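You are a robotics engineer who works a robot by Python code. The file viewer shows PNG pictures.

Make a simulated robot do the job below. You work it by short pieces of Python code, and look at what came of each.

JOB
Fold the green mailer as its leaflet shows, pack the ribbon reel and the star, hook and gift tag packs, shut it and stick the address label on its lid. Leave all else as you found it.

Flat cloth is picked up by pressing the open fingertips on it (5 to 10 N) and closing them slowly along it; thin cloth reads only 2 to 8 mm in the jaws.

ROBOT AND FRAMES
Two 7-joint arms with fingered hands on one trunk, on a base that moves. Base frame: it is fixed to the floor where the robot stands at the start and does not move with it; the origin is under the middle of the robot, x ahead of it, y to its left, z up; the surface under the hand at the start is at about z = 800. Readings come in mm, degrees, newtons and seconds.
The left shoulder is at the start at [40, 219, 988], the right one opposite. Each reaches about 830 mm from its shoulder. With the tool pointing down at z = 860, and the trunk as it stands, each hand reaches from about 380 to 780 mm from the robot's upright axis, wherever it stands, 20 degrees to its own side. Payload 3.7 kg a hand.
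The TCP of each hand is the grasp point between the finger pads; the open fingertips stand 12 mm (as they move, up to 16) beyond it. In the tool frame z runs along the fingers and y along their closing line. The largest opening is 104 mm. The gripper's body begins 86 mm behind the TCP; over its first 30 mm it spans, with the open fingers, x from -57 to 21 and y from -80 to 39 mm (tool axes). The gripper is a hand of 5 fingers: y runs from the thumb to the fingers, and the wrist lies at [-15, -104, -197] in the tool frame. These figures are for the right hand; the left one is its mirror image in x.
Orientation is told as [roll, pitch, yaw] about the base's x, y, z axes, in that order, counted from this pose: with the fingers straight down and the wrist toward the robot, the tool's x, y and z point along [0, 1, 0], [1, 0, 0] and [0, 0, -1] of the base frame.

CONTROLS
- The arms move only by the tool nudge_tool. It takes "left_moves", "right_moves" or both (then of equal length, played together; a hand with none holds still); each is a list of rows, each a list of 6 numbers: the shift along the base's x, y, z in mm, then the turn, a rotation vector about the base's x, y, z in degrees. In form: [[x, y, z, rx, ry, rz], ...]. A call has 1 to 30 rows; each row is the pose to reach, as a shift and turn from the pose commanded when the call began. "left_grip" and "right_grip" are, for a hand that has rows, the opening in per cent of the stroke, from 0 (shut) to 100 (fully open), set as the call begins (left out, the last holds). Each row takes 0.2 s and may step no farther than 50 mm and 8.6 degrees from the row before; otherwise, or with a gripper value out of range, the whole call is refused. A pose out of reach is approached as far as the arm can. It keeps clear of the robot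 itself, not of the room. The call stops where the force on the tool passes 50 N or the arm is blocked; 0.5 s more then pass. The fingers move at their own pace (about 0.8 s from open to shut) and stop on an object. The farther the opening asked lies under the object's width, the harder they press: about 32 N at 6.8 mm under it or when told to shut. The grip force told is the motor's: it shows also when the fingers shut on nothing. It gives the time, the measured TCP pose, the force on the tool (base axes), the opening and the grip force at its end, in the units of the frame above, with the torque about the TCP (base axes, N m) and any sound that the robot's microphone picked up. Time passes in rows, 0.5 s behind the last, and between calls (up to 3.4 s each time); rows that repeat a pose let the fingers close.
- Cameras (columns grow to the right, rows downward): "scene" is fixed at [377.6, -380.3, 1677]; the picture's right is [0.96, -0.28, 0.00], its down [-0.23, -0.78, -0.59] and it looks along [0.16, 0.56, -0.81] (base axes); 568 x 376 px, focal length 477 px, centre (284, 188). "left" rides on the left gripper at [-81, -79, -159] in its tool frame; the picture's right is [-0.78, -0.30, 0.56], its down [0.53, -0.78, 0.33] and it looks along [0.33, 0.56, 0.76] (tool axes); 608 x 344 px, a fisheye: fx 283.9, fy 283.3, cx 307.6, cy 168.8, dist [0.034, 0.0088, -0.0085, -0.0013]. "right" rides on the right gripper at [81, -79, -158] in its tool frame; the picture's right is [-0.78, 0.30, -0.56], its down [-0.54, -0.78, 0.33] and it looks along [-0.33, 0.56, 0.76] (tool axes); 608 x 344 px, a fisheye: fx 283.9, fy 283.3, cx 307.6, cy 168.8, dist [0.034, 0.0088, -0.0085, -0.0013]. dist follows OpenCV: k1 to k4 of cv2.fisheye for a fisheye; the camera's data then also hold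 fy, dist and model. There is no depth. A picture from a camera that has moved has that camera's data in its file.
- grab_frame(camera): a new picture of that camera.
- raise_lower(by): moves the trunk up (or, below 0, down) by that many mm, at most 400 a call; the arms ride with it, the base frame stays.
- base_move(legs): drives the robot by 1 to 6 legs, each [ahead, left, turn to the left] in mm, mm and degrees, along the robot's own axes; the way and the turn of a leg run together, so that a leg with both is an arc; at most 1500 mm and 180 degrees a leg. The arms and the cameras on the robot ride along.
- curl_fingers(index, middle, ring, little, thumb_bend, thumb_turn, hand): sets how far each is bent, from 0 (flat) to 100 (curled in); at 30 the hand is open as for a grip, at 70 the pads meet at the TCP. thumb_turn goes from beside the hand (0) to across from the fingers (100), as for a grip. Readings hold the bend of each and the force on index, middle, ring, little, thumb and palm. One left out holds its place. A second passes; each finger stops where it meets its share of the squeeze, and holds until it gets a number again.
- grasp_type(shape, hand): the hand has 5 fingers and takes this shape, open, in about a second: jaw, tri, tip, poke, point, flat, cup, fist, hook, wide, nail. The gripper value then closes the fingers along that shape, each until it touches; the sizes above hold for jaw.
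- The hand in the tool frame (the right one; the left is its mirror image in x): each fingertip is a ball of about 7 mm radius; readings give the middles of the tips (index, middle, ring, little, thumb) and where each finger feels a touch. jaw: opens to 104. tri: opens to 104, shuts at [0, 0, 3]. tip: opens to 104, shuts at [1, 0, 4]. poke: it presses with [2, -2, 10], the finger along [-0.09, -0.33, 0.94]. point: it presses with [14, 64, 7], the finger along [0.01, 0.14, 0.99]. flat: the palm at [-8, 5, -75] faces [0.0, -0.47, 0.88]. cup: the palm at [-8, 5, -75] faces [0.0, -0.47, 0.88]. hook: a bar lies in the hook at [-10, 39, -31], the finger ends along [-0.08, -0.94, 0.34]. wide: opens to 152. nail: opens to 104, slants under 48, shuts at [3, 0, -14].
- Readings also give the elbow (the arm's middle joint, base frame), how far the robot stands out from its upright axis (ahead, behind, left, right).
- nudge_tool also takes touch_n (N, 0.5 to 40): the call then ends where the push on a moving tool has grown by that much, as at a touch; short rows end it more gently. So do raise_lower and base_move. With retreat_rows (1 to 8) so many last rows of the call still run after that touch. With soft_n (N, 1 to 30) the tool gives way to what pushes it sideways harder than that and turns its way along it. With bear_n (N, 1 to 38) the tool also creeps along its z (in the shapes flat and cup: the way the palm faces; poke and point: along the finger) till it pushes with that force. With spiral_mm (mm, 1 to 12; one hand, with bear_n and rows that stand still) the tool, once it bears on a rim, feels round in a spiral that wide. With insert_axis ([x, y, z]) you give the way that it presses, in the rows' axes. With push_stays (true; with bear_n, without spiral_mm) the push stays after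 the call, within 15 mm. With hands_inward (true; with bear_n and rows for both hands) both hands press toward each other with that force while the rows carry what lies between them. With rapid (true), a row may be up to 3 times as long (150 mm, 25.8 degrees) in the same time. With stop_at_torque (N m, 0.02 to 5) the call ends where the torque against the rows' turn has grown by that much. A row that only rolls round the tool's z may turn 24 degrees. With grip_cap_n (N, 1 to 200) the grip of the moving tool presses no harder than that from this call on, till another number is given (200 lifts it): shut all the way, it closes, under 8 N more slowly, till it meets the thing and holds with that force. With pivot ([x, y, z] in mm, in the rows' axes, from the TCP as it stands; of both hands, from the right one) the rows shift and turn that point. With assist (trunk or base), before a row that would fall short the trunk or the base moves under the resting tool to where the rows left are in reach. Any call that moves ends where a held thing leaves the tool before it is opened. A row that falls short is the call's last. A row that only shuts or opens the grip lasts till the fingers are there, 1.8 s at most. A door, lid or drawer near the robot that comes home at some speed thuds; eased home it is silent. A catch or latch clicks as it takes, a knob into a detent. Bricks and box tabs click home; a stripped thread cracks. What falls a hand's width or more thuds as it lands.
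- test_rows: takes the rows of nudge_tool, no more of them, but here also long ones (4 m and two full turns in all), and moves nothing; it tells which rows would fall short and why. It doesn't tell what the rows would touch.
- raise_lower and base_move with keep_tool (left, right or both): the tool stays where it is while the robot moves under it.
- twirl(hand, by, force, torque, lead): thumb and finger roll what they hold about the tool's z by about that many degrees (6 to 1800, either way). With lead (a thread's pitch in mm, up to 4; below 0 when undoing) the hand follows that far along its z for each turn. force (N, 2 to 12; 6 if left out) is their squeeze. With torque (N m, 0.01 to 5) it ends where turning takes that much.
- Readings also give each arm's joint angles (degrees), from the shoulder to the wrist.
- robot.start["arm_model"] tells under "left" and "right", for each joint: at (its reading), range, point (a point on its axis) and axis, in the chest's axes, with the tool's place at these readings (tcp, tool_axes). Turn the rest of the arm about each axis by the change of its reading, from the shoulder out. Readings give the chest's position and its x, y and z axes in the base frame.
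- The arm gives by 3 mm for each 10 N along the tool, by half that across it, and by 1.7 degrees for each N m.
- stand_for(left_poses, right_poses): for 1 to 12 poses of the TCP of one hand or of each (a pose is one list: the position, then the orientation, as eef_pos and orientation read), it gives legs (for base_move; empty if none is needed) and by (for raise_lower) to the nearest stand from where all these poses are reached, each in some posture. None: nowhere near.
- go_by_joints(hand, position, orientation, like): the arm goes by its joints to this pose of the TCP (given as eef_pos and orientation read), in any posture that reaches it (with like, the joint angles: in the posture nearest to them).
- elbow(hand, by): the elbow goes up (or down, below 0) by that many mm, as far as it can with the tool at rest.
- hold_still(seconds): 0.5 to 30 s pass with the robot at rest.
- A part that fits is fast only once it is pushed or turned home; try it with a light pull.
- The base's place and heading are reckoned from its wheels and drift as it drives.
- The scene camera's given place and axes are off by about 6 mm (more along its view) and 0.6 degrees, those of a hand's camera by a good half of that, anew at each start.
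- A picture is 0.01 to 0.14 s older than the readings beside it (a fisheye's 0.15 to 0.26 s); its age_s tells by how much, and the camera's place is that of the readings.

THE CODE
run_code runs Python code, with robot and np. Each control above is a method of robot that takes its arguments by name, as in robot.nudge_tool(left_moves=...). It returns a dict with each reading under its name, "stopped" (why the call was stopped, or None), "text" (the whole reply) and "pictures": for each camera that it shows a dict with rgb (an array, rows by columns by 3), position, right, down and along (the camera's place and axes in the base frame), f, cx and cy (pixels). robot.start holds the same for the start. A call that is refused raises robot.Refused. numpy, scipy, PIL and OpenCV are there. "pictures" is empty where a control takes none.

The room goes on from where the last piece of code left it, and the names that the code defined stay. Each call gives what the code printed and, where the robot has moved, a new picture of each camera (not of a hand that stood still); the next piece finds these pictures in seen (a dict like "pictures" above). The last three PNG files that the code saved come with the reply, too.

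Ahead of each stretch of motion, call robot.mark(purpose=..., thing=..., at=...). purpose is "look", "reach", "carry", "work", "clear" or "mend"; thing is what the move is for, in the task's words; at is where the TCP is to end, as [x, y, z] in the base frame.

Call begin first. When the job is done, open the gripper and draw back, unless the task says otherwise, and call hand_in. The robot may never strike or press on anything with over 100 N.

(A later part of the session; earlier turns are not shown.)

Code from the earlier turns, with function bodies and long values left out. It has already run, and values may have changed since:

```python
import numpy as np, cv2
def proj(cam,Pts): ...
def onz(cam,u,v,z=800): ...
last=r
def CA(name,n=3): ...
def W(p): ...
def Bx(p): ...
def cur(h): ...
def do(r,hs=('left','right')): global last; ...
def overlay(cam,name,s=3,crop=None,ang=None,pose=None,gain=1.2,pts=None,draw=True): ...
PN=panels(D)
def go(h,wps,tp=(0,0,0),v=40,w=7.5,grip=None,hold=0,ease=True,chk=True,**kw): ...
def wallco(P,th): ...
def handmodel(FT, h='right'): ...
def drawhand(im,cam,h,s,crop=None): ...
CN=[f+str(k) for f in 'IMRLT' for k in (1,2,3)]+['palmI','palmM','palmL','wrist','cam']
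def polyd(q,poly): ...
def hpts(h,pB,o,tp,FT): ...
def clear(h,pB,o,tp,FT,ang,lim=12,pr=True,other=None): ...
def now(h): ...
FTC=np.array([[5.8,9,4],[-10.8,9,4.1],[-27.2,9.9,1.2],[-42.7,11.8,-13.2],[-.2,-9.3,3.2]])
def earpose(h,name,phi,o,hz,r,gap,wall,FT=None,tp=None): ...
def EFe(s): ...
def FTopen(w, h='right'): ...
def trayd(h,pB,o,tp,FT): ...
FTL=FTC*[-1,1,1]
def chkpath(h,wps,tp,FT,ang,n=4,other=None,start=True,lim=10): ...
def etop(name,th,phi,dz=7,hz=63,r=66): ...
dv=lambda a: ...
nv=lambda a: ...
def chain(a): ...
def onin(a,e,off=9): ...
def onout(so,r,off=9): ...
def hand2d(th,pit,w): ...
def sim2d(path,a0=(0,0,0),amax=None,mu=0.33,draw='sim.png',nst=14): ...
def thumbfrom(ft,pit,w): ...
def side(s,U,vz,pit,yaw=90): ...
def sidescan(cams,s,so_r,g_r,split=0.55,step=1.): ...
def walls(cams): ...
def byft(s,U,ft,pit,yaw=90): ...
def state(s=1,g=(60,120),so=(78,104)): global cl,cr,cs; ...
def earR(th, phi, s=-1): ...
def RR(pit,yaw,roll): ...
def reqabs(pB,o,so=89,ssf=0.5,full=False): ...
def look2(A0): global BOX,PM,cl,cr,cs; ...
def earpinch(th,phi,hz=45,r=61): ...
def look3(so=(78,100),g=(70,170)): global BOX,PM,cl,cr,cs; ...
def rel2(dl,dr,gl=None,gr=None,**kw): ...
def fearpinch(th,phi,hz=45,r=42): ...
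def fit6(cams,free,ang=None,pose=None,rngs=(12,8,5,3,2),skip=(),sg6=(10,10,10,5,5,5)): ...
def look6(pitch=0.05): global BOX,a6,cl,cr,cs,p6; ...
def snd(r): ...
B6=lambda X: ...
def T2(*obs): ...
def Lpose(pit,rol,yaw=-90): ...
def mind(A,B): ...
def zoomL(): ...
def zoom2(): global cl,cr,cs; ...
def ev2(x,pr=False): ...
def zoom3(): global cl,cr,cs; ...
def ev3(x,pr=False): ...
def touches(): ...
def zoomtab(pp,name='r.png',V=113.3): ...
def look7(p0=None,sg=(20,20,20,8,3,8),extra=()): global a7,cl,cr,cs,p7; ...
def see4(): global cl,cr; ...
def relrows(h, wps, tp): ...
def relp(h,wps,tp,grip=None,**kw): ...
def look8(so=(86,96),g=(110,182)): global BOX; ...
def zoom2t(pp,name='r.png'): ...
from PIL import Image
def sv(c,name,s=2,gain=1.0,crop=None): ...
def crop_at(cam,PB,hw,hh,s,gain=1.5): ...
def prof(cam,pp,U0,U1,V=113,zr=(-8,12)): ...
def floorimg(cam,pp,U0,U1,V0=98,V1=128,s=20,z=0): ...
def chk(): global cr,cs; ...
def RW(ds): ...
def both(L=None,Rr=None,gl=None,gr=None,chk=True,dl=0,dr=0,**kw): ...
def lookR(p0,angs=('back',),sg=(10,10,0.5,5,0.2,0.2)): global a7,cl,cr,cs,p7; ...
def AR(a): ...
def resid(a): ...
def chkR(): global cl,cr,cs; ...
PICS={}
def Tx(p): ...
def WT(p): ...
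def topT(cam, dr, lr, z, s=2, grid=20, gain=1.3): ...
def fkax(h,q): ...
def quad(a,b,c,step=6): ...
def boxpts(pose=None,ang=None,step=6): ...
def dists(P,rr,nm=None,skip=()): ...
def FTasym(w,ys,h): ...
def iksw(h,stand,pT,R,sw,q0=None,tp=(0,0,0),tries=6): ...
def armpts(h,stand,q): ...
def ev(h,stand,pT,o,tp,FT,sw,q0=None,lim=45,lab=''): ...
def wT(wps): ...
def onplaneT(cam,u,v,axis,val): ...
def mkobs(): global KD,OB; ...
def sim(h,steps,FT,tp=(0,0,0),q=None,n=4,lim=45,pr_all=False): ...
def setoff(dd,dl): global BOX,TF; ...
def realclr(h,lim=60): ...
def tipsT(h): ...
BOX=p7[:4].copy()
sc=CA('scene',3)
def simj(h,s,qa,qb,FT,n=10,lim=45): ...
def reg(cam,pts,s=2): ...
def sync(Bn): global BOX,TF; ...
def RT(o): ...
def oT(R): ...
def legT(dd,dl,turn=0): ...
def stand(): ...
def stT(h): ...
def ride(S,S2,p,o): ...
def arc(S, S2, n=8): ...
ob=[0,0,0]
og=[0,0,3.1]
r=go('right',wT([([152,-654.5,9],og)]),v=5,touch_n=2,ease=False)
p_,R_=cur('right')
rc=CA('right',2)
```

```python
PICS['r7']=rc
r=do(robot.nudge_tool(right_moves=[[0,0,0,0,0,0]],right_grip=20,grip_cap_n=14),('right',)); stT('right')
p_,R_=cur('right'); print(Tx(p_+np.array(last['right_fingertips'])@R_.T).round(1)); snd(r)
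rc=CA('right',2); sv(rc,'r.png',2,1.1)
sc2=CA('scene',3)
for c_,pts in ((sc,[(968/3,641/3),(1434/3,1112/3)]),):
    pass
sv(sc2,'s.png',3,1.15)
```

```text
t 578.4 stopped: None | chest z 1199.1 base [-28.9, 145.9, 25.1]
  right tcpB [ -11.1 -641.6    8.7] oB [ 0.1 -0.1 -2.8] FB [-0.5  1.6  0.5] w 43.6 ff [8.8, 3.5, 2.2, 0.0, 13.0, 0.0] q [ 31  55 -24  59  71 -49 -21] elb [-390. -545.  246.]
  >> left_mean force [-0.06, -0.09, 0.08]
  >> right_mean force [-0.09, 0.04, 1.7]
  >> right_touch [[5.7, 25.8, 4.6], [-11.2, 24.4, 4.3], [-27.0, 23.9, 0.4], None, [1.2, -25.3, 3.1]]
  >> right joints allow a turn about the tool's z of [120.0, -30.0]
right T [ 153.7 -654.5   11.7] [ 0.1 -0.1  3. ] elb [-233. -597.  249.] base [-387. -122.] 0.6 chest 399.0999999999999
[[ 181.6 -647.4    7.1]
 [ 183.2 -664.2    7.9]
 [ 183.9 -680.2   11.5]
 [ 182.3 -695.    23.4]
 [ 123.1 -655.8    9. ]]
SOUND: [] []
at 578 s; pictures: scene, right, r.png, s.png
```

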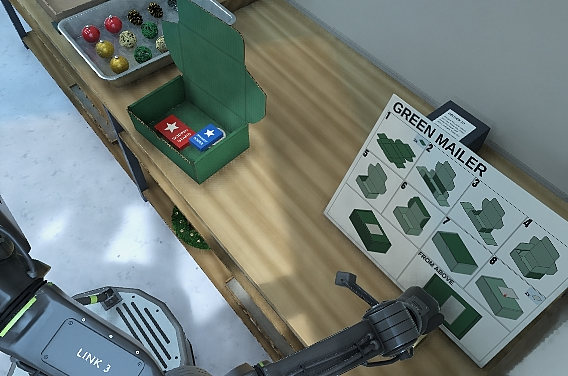

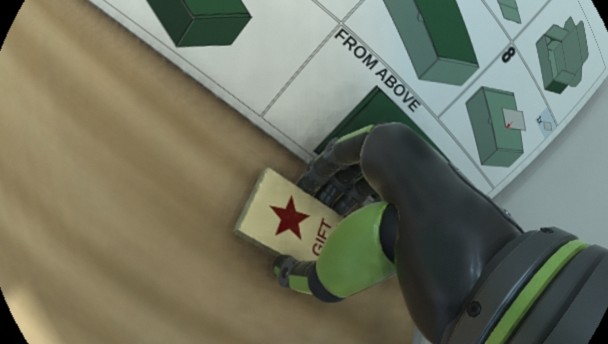

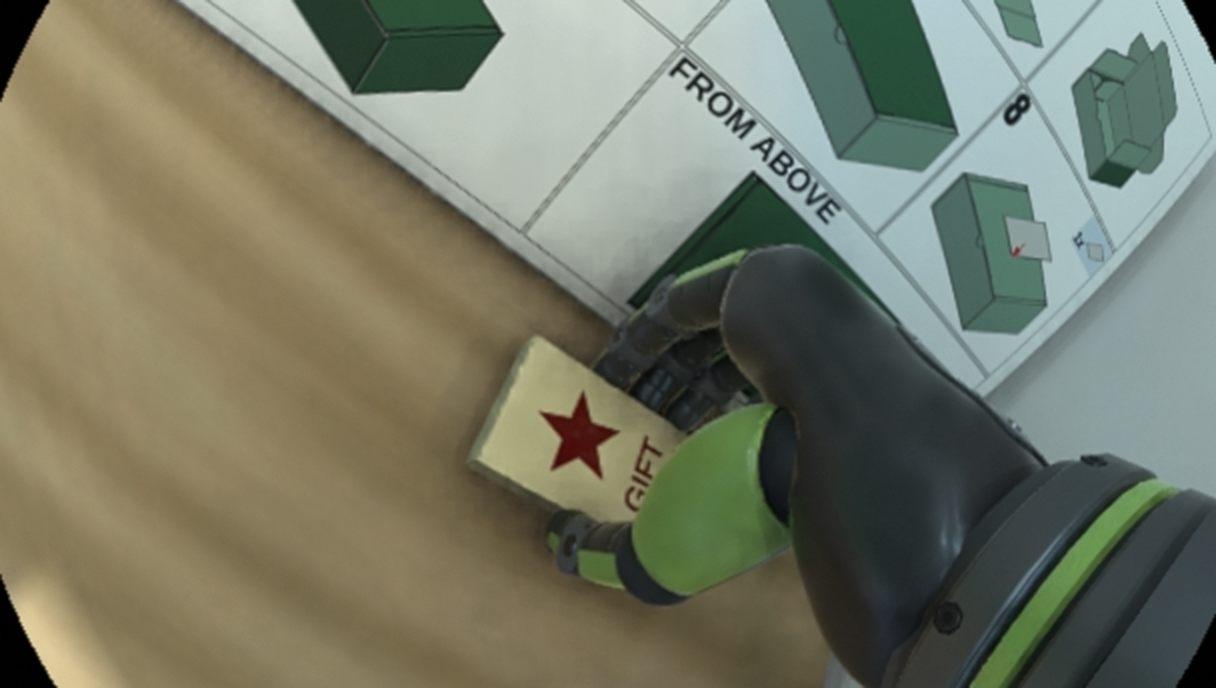

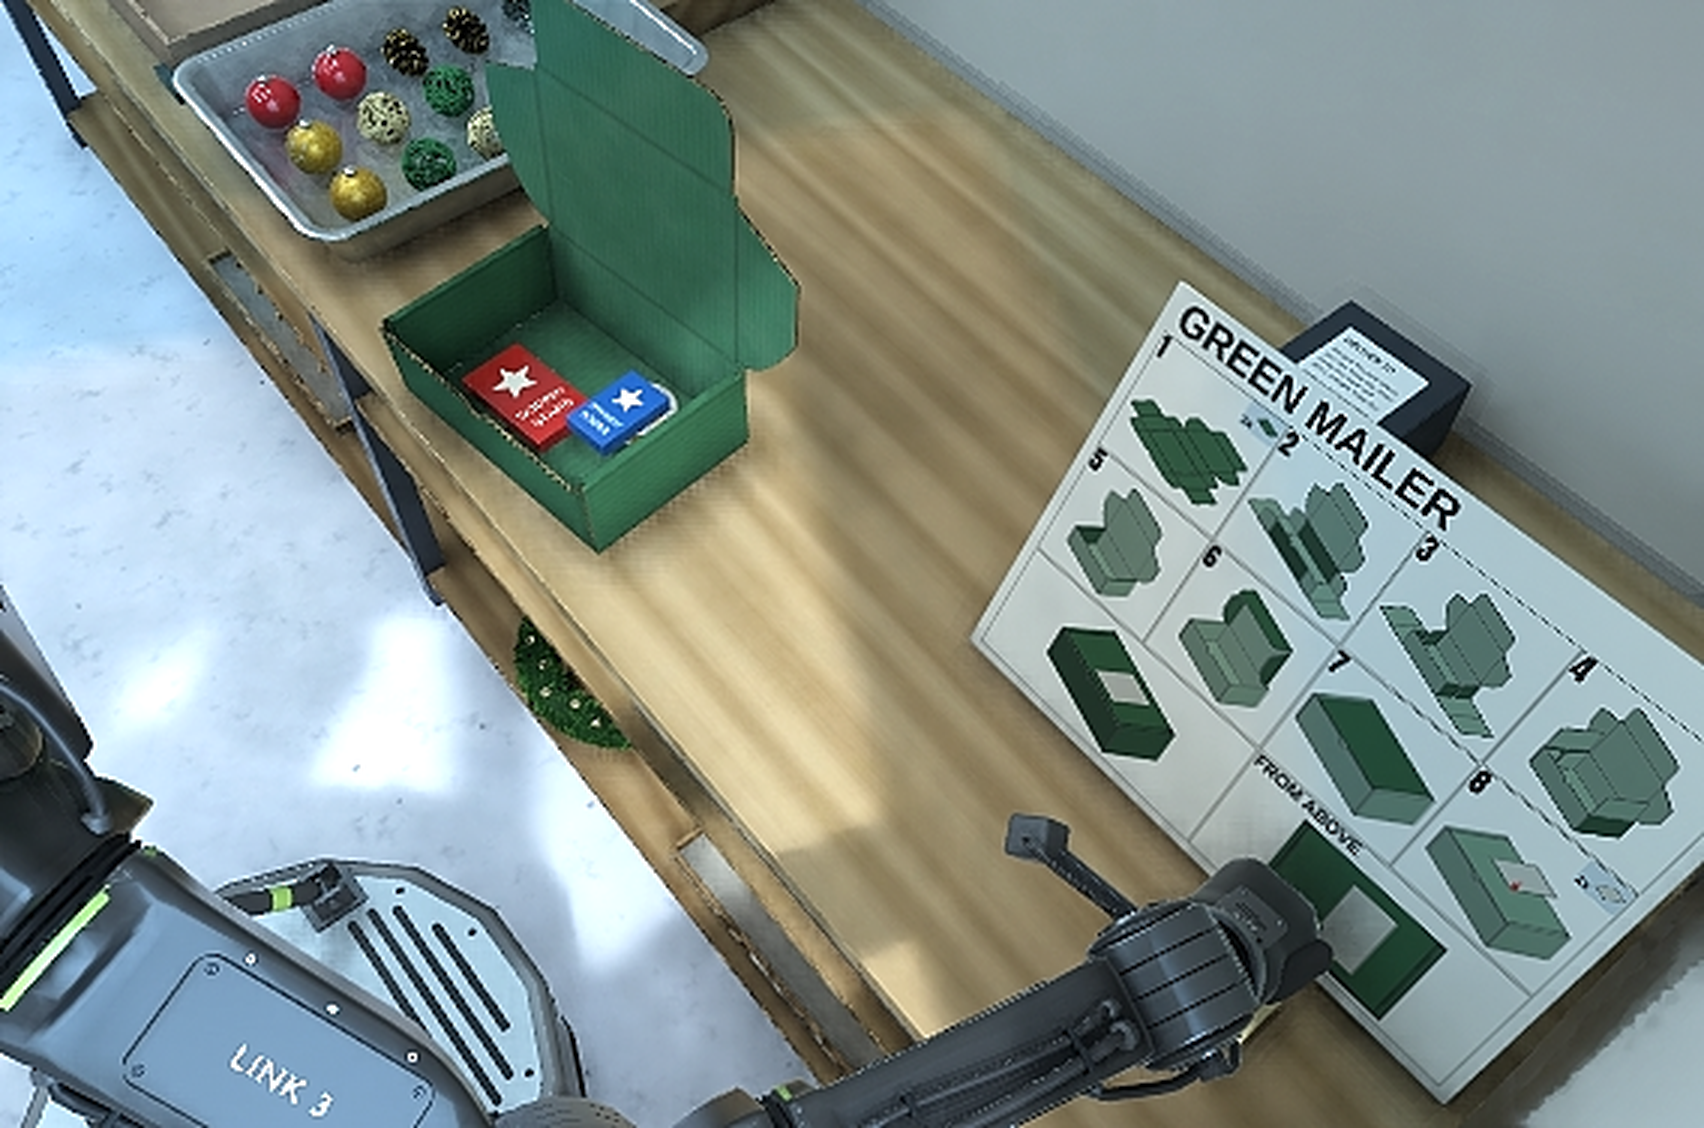

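```python
robot.mark(purpose='carry',thing='gift tag pack',at=W([-12,40,27]).round().tolist())
r=go('right',wT([([146,-652,40],[0,0,3]),([110,-520,110],[0,0,3]),([90,-200,135],[0,0,5])])+[([-12,-20,130],ob),([-10,38,105],ob)],v=45); snd(r)
rc=CA('right',3); sv(rc,'r.png',2,1.3); overlay(rc,'o.png',s=3,crop=(60,20,420,344))
```

```text
t 582.4 stopped: None | chest z 1199.8 base [-28.9, 145.9, 25.1]
  right tcpB [ -8.1  39.3 104.1] oB [-0.2  0.2  0. ] FB [ 0.1 -0.9 -0.5] w 43.1 ff [7.4, 3.6, 1.8, 0.1, 12.8, 0.1] q [ 61  -6 -75  84  23 -92  72] elb [-196. -255.  249.]
  >> right_touch [[6.2, 25.2, 3.8], [-10.4, 24.4, 3.6], [-28.4, 24.4, 0.6], None, [0.2, -24.9, 2.8]]
  >> right joints allow a turn about the tool's z of [40.0, -130.0]
SOUND: [] []
at 582 s; pictures: scene, right, r.png, o.png
```

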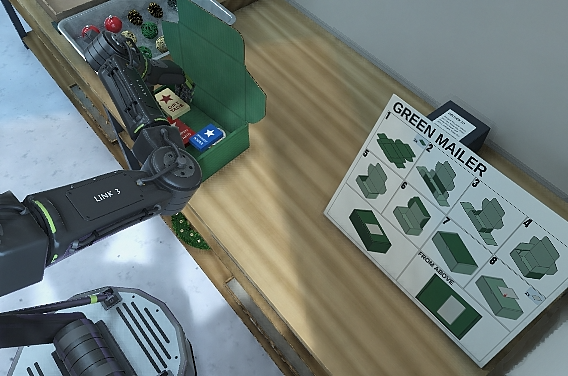

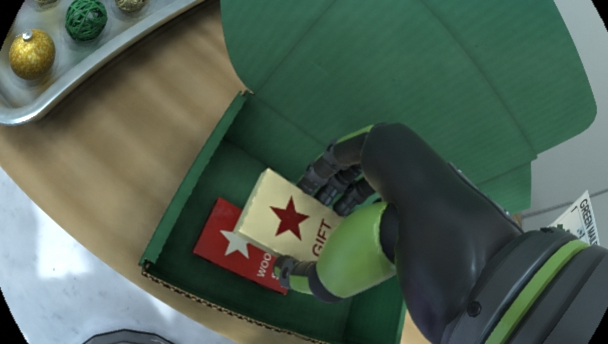

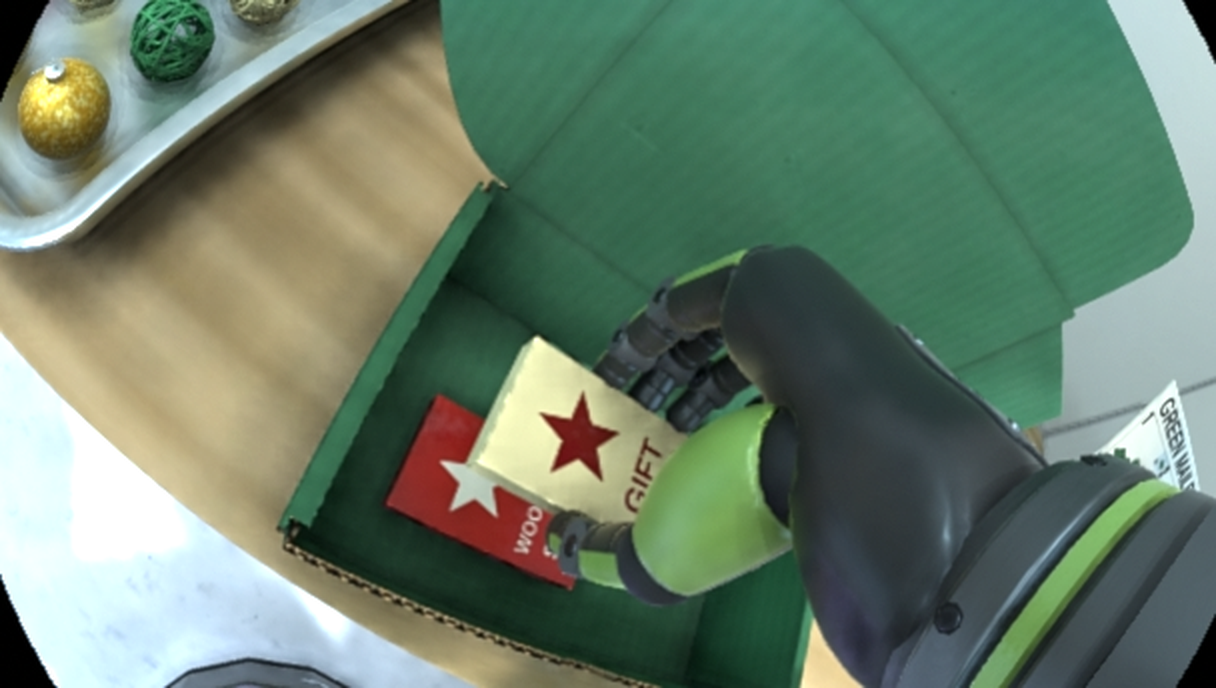

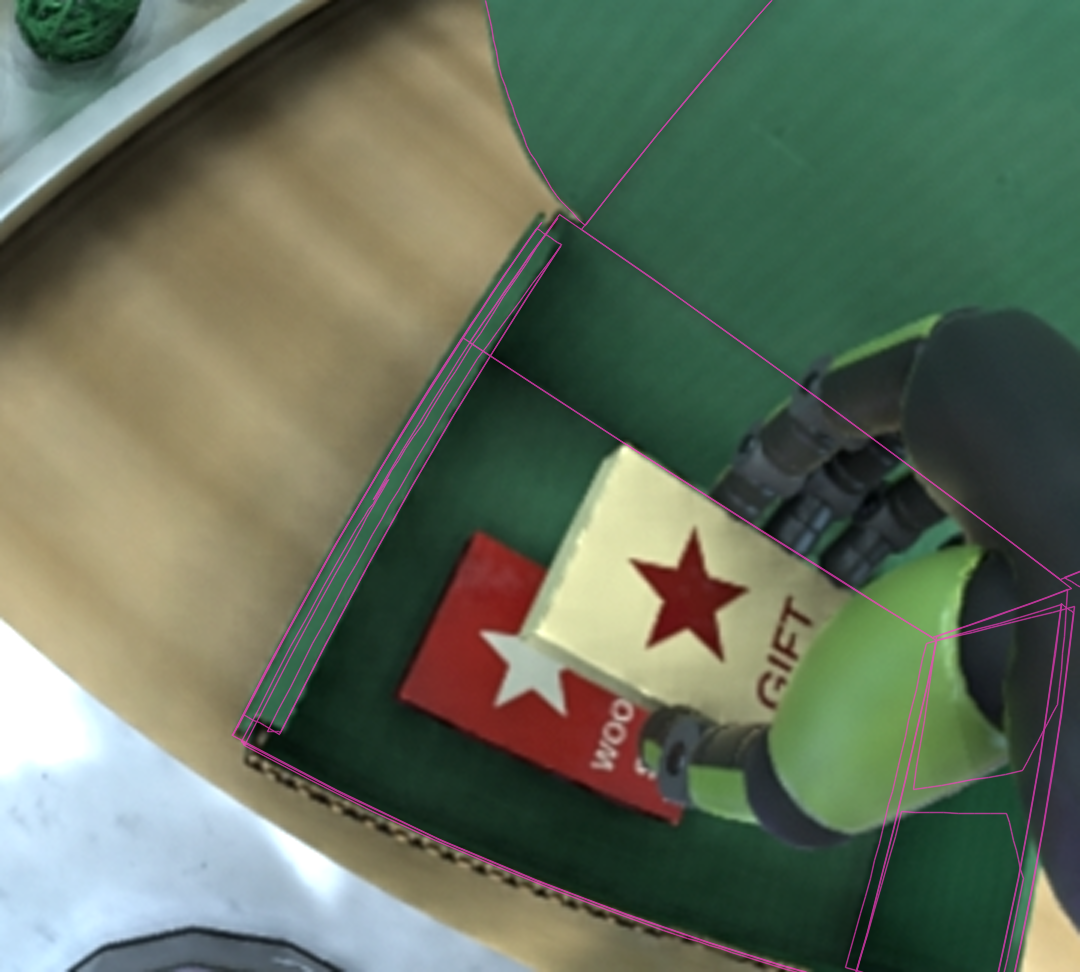

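```python
PICS['r8']=rc
cs=np.array([Bx(onz(rc,uv[0]/2-.25,uv[1]/2-.25,BOX[2]+14)) for uv in ((438,394),(387,502),(572,589))]); print(cs.round(1), ((cs[0]+cs[2])/2).round(1))
c0=(cs[0]+cs[2])/2; tg=[c0[0]+5,c0[1]+6]
r=go('right',[([tg[0],tg[1],34],[0,0,1])],v=30); realclr('right',30)
r=go('right',[([tg[0],tg[1],21],[0,0,1])],v=5,touch_n=2,ease=False); snd(r)
rc=CA('right',2); sv(rc,'r.png',2,1.3)
```

```text
[[ 12.2  84.4  14. ]
 [-44.4  83.3  14. ]
 [-44.1 -16.4  14. ]] [-16.  34.  14.]
t 583.5 stopped: None | chest z 1199.2 base [-28.9, 145.8, 25.1]
  right tcpB [-12.   39.6  34.4] oB [ 0.1 -0.1  1. ] FB [-0.2  0.7 -0.6] w 43.1 ff [7.6, 3.6, 1.6, 0.1, 12.8, 0.0] q [ 60  -4 -86  80  23 -82  79] elb [-199. -261.  242.]
  >> right_touch [[5.6, 25.1, 4.9], [-11.8, 24.2, 3.9], [-28.0, 24.6, 0.9], None, [-0.2, -24.8, 2.6]]
  >> right joints allow a turn about the tool's z of [40.0, -120.0]
arm {} hand {'box': (19, 'T1')}
t 584.7 stopped: stopped in row 3 (right hand): the force on the tool changed by as much as was asked; the commanded pose now lies on the row's line, as far along as the tool got | chest z 1199.2 base [-28.9, 145.8, 25.1]
  right tcpB [-11.8  39.8  25.3] oB [0. 0. 1.] FB [-0.1 -0.9  0.1] w 43.1 ff [7.8, 3.7, 1.6, 0.1, 13.1, 0.0] q [ 59  -5 -86  78  23 -81  79] elb [-204. -260.  234.]
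  >> right_touch [[5.2, 23.8, 4.0], [-11.8, 23.8, 3.8], [-27.5, 23.9, -0.6], None, [0.5, -24.9, 3.1]]
  >> right joints allow a turn about the tool's z of [40.0, -120.0]
  >> stopped in row 3 (right hand) the force on the tool changed by as much as was asked; the commanded pose now lies on the row's line, as far along as the tool got
SOUND: [] []
at 585 s; pictures: scene, right, r.png
```

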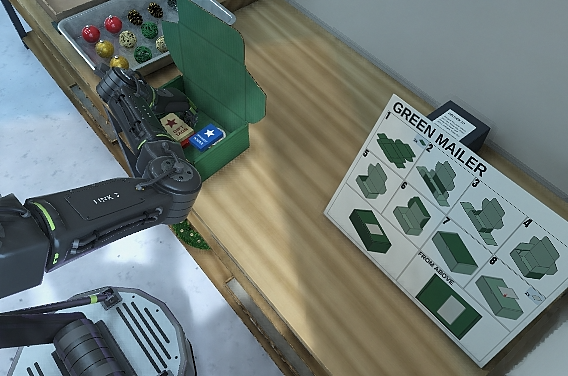

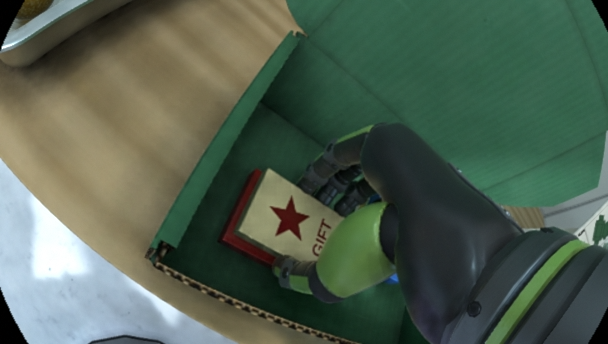

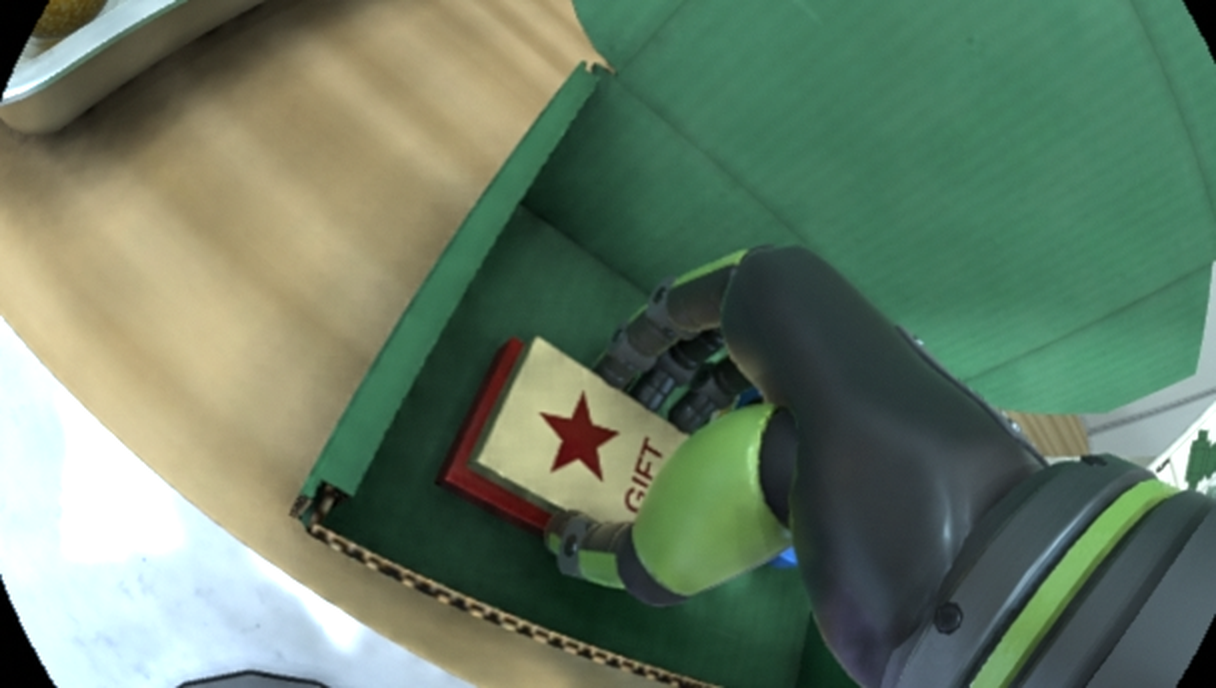

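```python
for n in PN:
    if n in ('wR','wL','lid','tuck','back','front','soR','ssR','siR'): print(n,[np.round(np.array(x,float),1).tolist() if not isinstance(x,str) and x is not None else x for x in PN[n]])
print(list(PN))
print(FTC if not callable(FTC) else 'f'); print(FTL if not callable(FTL) else 'f'); print(CN)
for (a,b,rr),n in zip(handmodel(np.array(last['right_fingertips']),'right'),CN): print(n,np.round(a),np.round(b),rr)
print(last['right_bend'],last['left_bend'])
```

```text
front ['base', [-77.8, 0.0], [-1.0, 0.0], [[-77.8, -117.7], [-154.6, -117.7], [-154.6, -12.0], [-154.6, 12.0], [-154.6, 117.7], [-77.8, 117.7]], 'conocn']
back ['base', [77.8, 0.0], [1.0, 0.0], [[77.8, -117.7], [154.8, -117.7], [154.8, 117.7], [77.8, 117.7]], 'cccn']
lid ['back', [154.8, 0.0], [1.0, 0.0], [[154.8, -109.8], [306.8, -109.8], [306.8, 109.8], [154.8, 109.8]], 'cccn']
tuck ['lid', [306.8, 0.0], [1.0, 0.0], [[306.8, -105.2], [358.0, -105.2], [372.0, -99.2], [378.0, -85.2], [378.0, 85.2], [372.0, 99.2], [358.0, 105.2], [306.8, 105.2]], 'onnonnon']
wL ['lid', [0.0, 109.8], [0.0, 1.0], [[156.8, 109.8], [159.8, 121.8], [168.8, 136.8], [183.8, 152.8], [203.8, 168.8], [221.8, 177.6], [276.8, 177.6], [299.8, 109.8]], 'nnnnnonn']
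wR ['lid', [0.0, -109.8], [0.0, -1.0], [[156.8, -109.8], [159.8, -121.8], [168.8, -136.8], [183.8, -152.8], [203.8, -168.8], [221.8, -177.6], [276.8, -177.6], [299.8, -109.8]], 'nnnnnonn']
soR ['base', [0.0, -120.8], [0.0, -1.0], [[-77.8, -120.8], [-77.8, -197.5], [77.8, -197.5], [77.8, -120.8]], 'ncnn']
ssR ['soR', [0.0, -197.5], [0.0, -1.0], [[-74.8, -197.5], [-74.8, -206.0], [74.8, -206.0], [74.8, -197.5]], 'ncnn']
siR ['ssR', [0.0, -206.0], [0.0, -1.0], [[-74.3, -206.0], [-71.8, -279.8], [-20.0, -279.8], [20.0, -279.8], [71.8, -279.8], [74.3, -206.0]], 'ononon']
['base', 'front', 'back', 'lid', 'tuck', 'efL', 'ebL', 'wL', 'soL', 'ssL', 'siL', 'efR', 'ebR', 'wR', 'soR', 'ssR', 'siR']
[[  5.8   9.    4. ]
 [-10.8   9.    4.1]
 [-27.2   9.9   1.2]
 [-42.7  11.8 -13.2]
 [ -0.2  -9.3   3.2]]
[[ -5.8   9.    4. ]
 [ 10.8   9.    4.1]
 [ 27.2   9.9   1.2]
 [ 42.7  11.8 -13.2]
 [  0.2  -9.3   3.2]]
['I1', 'I2', 'I3', 'M1', 'M2', 'M3', 'R1', 'R2', 'R3', 'L1', 'L2', 'L3', 'T1', 'T2', 'T3', 'palmI', 'palmM', 'palmL', 'wrist', 'cam']
I1 [ 10.  30. -79.] [  8.  43. -39.] 9
I2 [  8.  43. -39.] [  7.  39. -14.] 8
I3 [  7.  39. -14.] [ 6. 28.  5.] 7
M1 [-10.  31. -81.] [-11.  46. -40.] 9
M2 [-11.  46. -40.] [-11.  41. -13.] 8
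M3 [-11.  41. -13.] [-11.  29.   4.] 7
R1 [-29.  29. -82.] [-29.  44. -43.] 9
R2 [-29.  44. -43.] [-29.  40. -17.] 8
R3 [-29.  40. -17.] [-29.  28.   0.] 7
L1 [-46.  24. -88.] [-44.  32. -53.] 9
L2 [-44.  32. -53.] [-43.  31. -31.] 8
L3 [-43.  31. -31.] [-42.  26. -12.] 7
T1 [  2. -30. -92.] [  1. -34. -46.] 15
T2 [  1. -34. -46.] [  0. -35. -18.] 9
T3 [  0. -35. -18.] [ -0. -30.   3.] 7.5
palmI [  4.  22. -88.] [  -6.  -38. -128.] 19
palmM [-16.  22. -88.] [ -16.  -38. -128.] 19
palmL [-38.  22. -88.] [ -26.  -38. -128.] 19
wrist [ -15.  -45. -135.] [ -15. -104. -197.] 36
cam [  81.  -79. -158.] [  81.  -79. -158.] 25
[53.0, 53.0, 53.0, 58.0, 55.0, 100.0] [30.0, 30.0, 30.0, 31.0, 33.0, 97.0]
at 585 s; pictures: none, as the robot has not moved
```

```python
robot.mark(purpose='clear',thing='gift tag pack',at=W([-50,-20,150]).round().tolist())
r=do(robot.nudge_tool(right_moves=[[0,0,0,0,0,0]],right_grip=41),('right',))
r=go('right',[([-11,40,60],[0,0,1]),([-18,25,115],[-5,0,2]),([-60,-50,165],[-20,-5,8])],v=42); snd(r)
robot.mark(purpose='reach',thing='lid wings',at=W([40,110,190]).round().tolist())
r=do(robot.curl_fingers(index=2,middle=7,ring=0,little=0,thumb_bend=0,thumb_turn=0,hand='left'),('left',))
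print(last['left_fingertips'],last['left_bend'])
rc=CA('right',3); sv(rc,'r.png',2,1.2); lc=CA('left',2); sv(lc,'l.png',2,1.2); sc=CA('scene',3); sv(sc,'s.png',5,1.2,crop=(100,0,300,200))
```

```text
t 586.0 stopped: None | chest z 1199.2 base [-28.9, 145.9, 25.1]
  right tcpB [-11.6  39.5  25.1] oB [0. 0. 1.] FB [ 0.1  0.  -0.3] w 63.1 ff [0.1, 0.0, 0.0, 0.0, 0.1, 0.1] q [ 59  -4 -86  78  23 -81  79] elb [-204. -260.  234.]
  >> left_mean force [-0.07, -0.25, 0.2]
  >> right_mean force [0.08, 0.14, 0.25]
  >> right joints allow a turn about the tool's z of [40.0, -120.0]
t 587.6 stopped: None | chest z 1200.2 base [-28.9, 145.8, 25.1]
  right tcpB [-59.4 -50.  165.8] oB [-19.8  -5.    7.9] FB [ 0.  -0.1  0.2] w 63.4 ff [0.0, 0.0, 0.0, 0.0, 0.0, 0.0] q [  80    4  -91  107   36 -107   77] elb [-166. -308.  343.]
  >> right joints allow a turn about the tool's z of [70.0, -180.0]
SOUND: [] []
t 589.6 stopped: None | chest z 1200.2 base [-28.9, 145.8, 25.1]
  left tcpB [-272.6  465.8  187. ] oB [ 10.1   0.2 -17.9] FB [-0.3 -1.   0. ] w 156.7 ff [0.0, 0.2, 0.1, 0.1, 0.0, 0.0] q [ 59 143 -89 124 129 -28 -58] elb [-621.  383.  520.]
  >> left_mean force [-0.03, -0.03, -0.05]
  >> right_mean force [-0.05, -0.09, 0.02]
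[[-11.7, 88.5, -17.0], [11.0, 93.8, -9.2], [32.8, 97.9, -23.9], [48.2, 61.6, -22.5], [-47.2, -77.7, -17.1]] [7.0, 9.0, 0.0, 22.0, 6.0, 70.0]
at 590 s; pictures: scene, right, left, r.png, l.png, s.png
```

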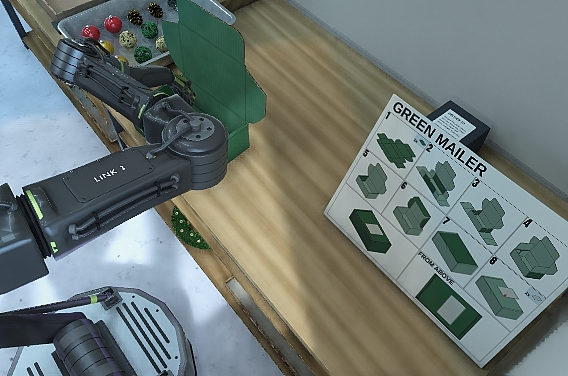

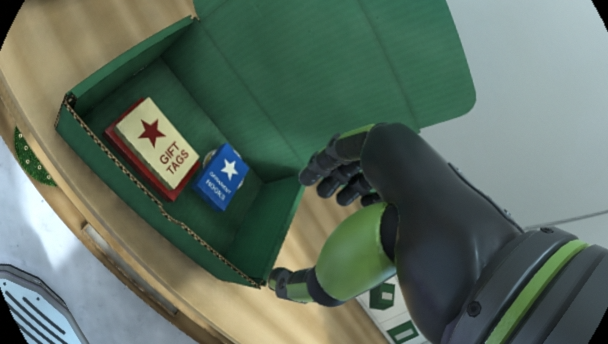

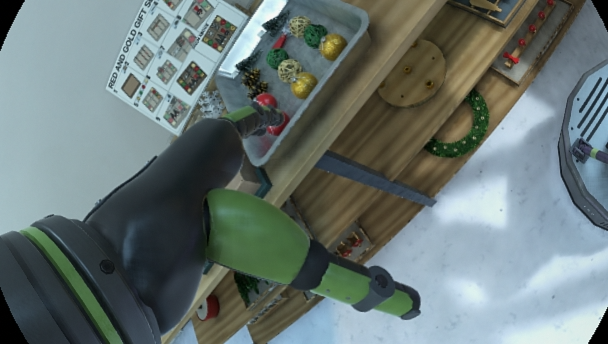

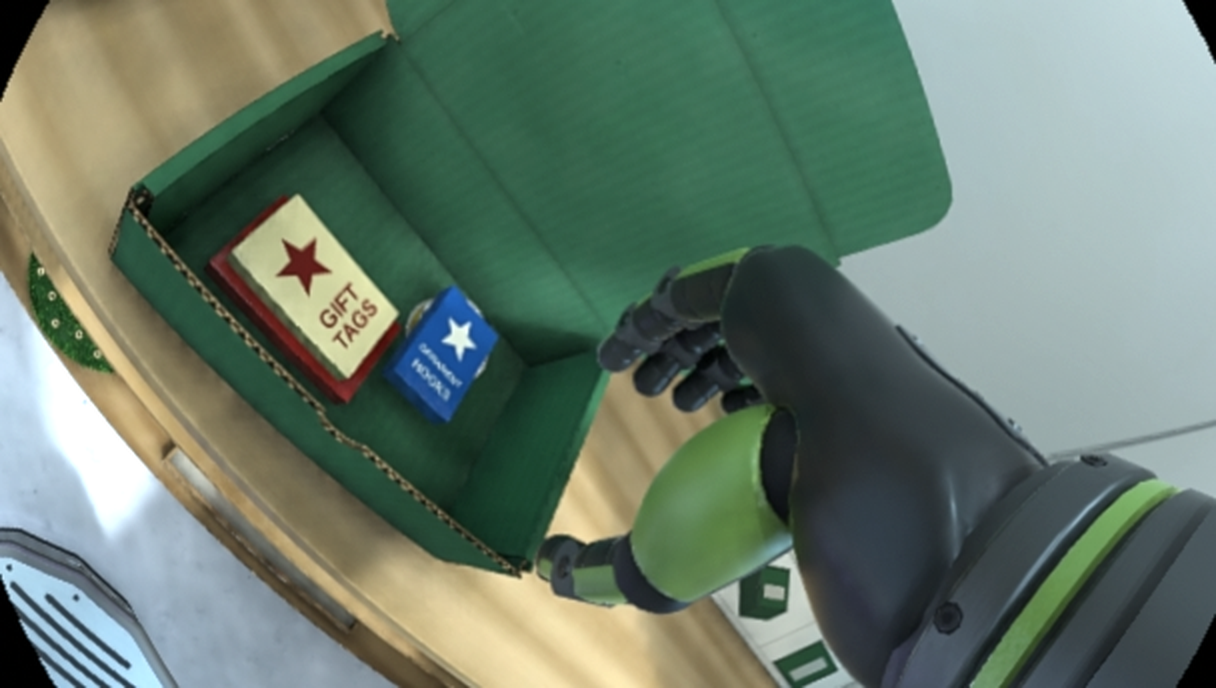

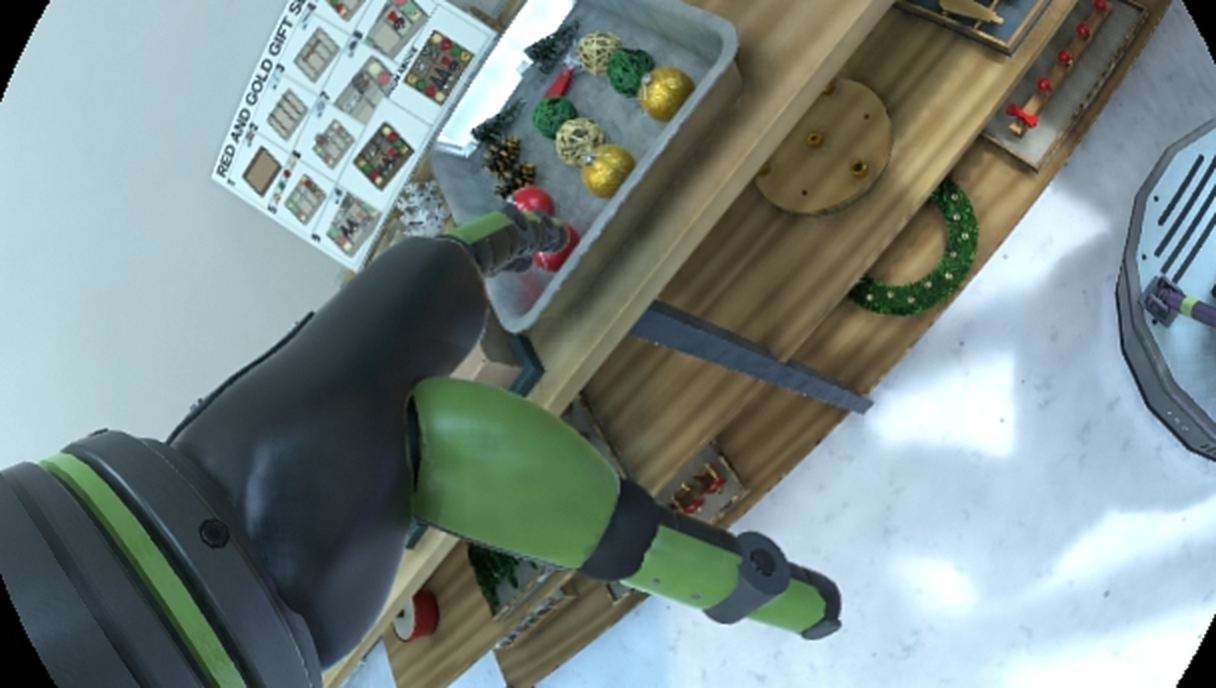

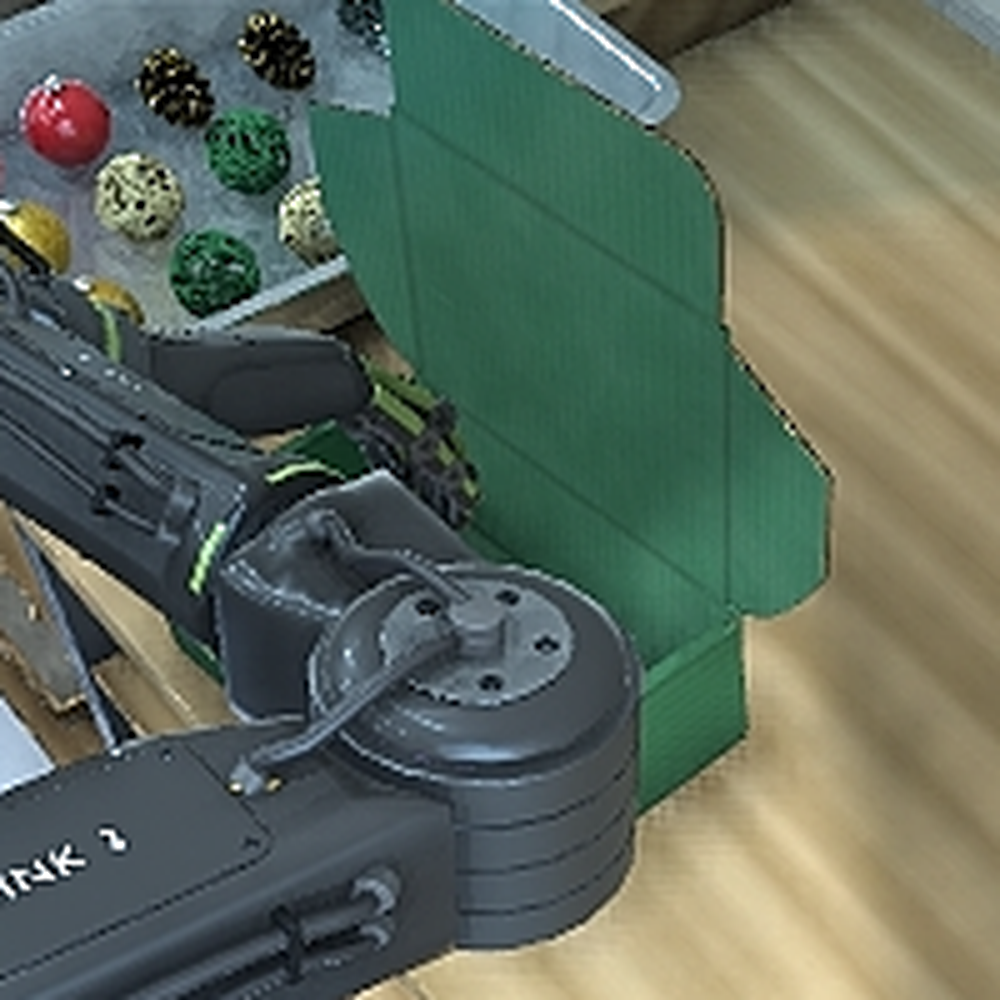

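```python
PICS['r9']=rc
p_,R_=cur('left'); print(proj(lc,p_+np.array(last['left_fingertips'])@R_.T).round(1)*2)
print(r['text'])
overlay(rc,'o.png',s=3,crop=(30,0,490,320))
```

```text
[[542.4 228.2]
 [513.2 260. ]
 [453.6 269. ]
 [443.  354.6]
 [814.4 611.2]]
t: 589.6
left_eef_pos: [-100.1, 710.4, 990.0]
left_orientation: [10.1, 0.2, 12.4]
left_ft_force: [0.2, -1.0, 0.0]
left_mean force: [-0.03, -0.03, -0.05]
left_ft_torque: [-0.02, 0.02, 0.04]
left_gripper_width: 156.7
left_gripper_force: 0.0
left_shape: fingers
left_bend: [7.0, 9.0, 0.0, 22.0, 6.0, 70.0]
left_finger forces: [0.0, 0.2, 0.1, 0.1, 0.0, 0.0]
left_fingertips: [[-11.7, 88.5, -17.0], [11.0, 93.8, -9.2], [32.8, 97.9, -23.9], [48.2, 61.6, -22.5], [-47.2, -77.7, -17.1]]
left_joint angles: [59.1, 142.7, -89.1, 123.8, 128.7, -28.2, -57.9]
left_elbow: [-359.0, 463.2, 1323.4]
right_eef_pos: [344.0, 372.4, 968.8]
right_orientation: [-20.0, -4.8, 38.1]
right_ft_force: [-0.1, 1.0, 0.1]
right_mean force: [-0.05, -0.09, 0.02]
right_ft_torque: [0.0, -0.02, 0.02]
right_gripper_width: 63.4
right_gripper_force: 0.0
right_shape: wide
right_bend: [45.0, 46.0, 46.0, 46.0, 46.0, 99.0]
right_finger forces: [0.0, 0.0, 0.0, 0.0, 0.0, 0.0]
right_fingertips: [[5.8, 39.2, 3.9], [-10.6, 38.4, 4.4], [-27.7, 39.5, 0.9], [-41.3, 39.3, -12.0], [-0.5, -39.3, 3.1]]
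right_joint angles: [80.4, 3.6, -90.9, 107.1, 36.6, -106.9, 76.8]
right_elbow: [382.2, 96.3, 1146.5]
trunk travel left (down, up): [-436.0, 36.0]
robot x, y, heading: [-28.9, 145.8, 25.1]
stands out: [499.0, 318.0, 599.0, 278.0]
chest position: [-30.7, 148.6, 1200.2]
chest axes: [[0.9066, 0.422, -0.0003], [-0.422, 0.9066, -0.0023], [-0.0007, 0.0022, 1.0]]
at 590 s; pictures: o.png
```

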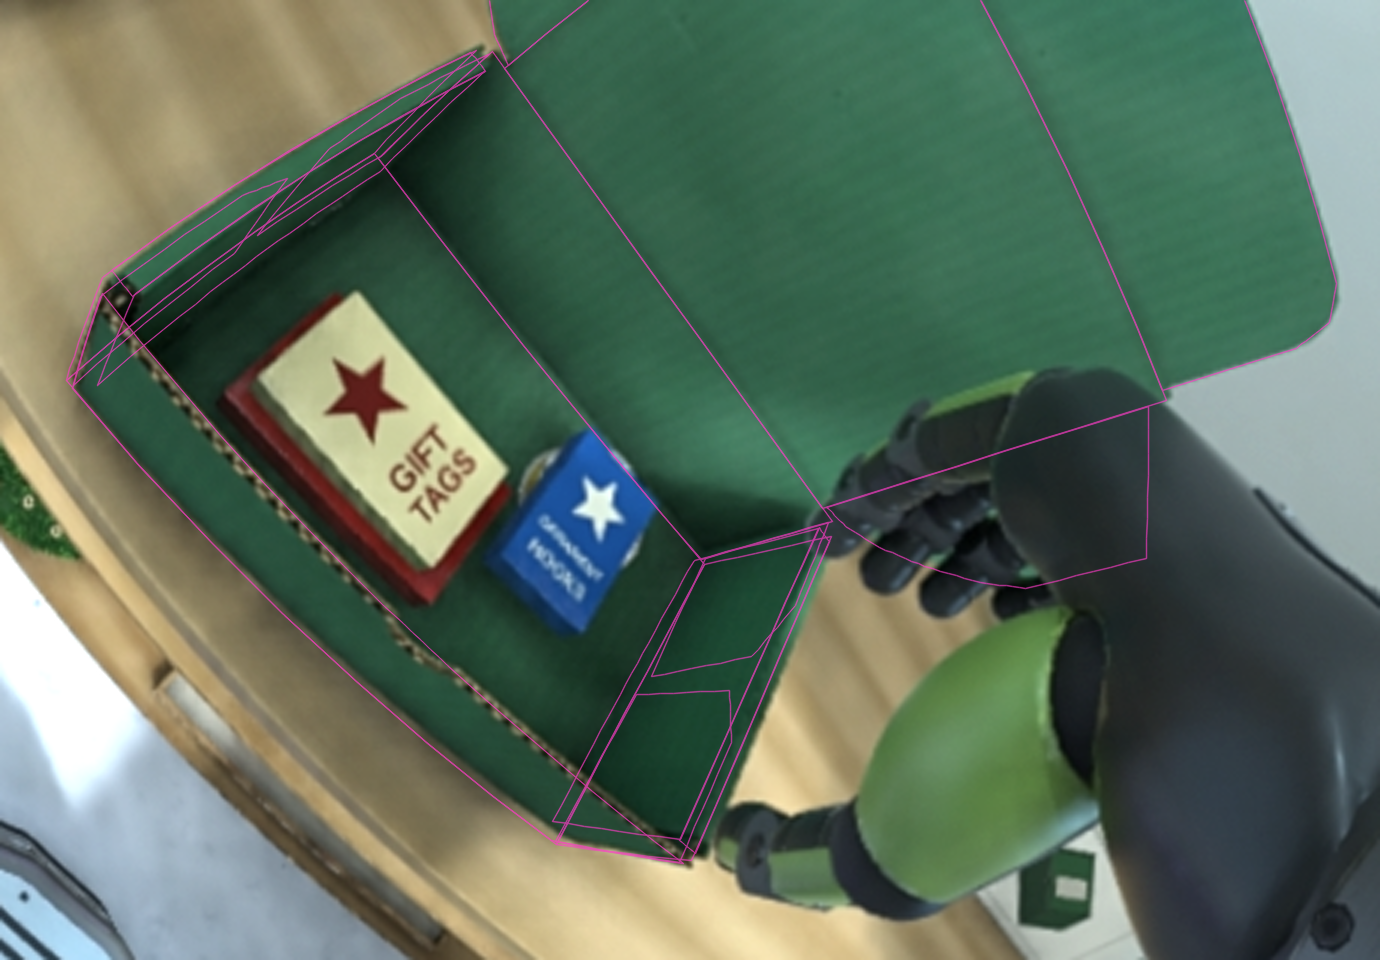

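```python
lc=CA('left',1); sv(lc,'l.png',2,1.2)
g=robot.grab_frame(camera='left'); print(g['text'][:600])
```

```text
taken
at 590 s; pictures: l.png
```

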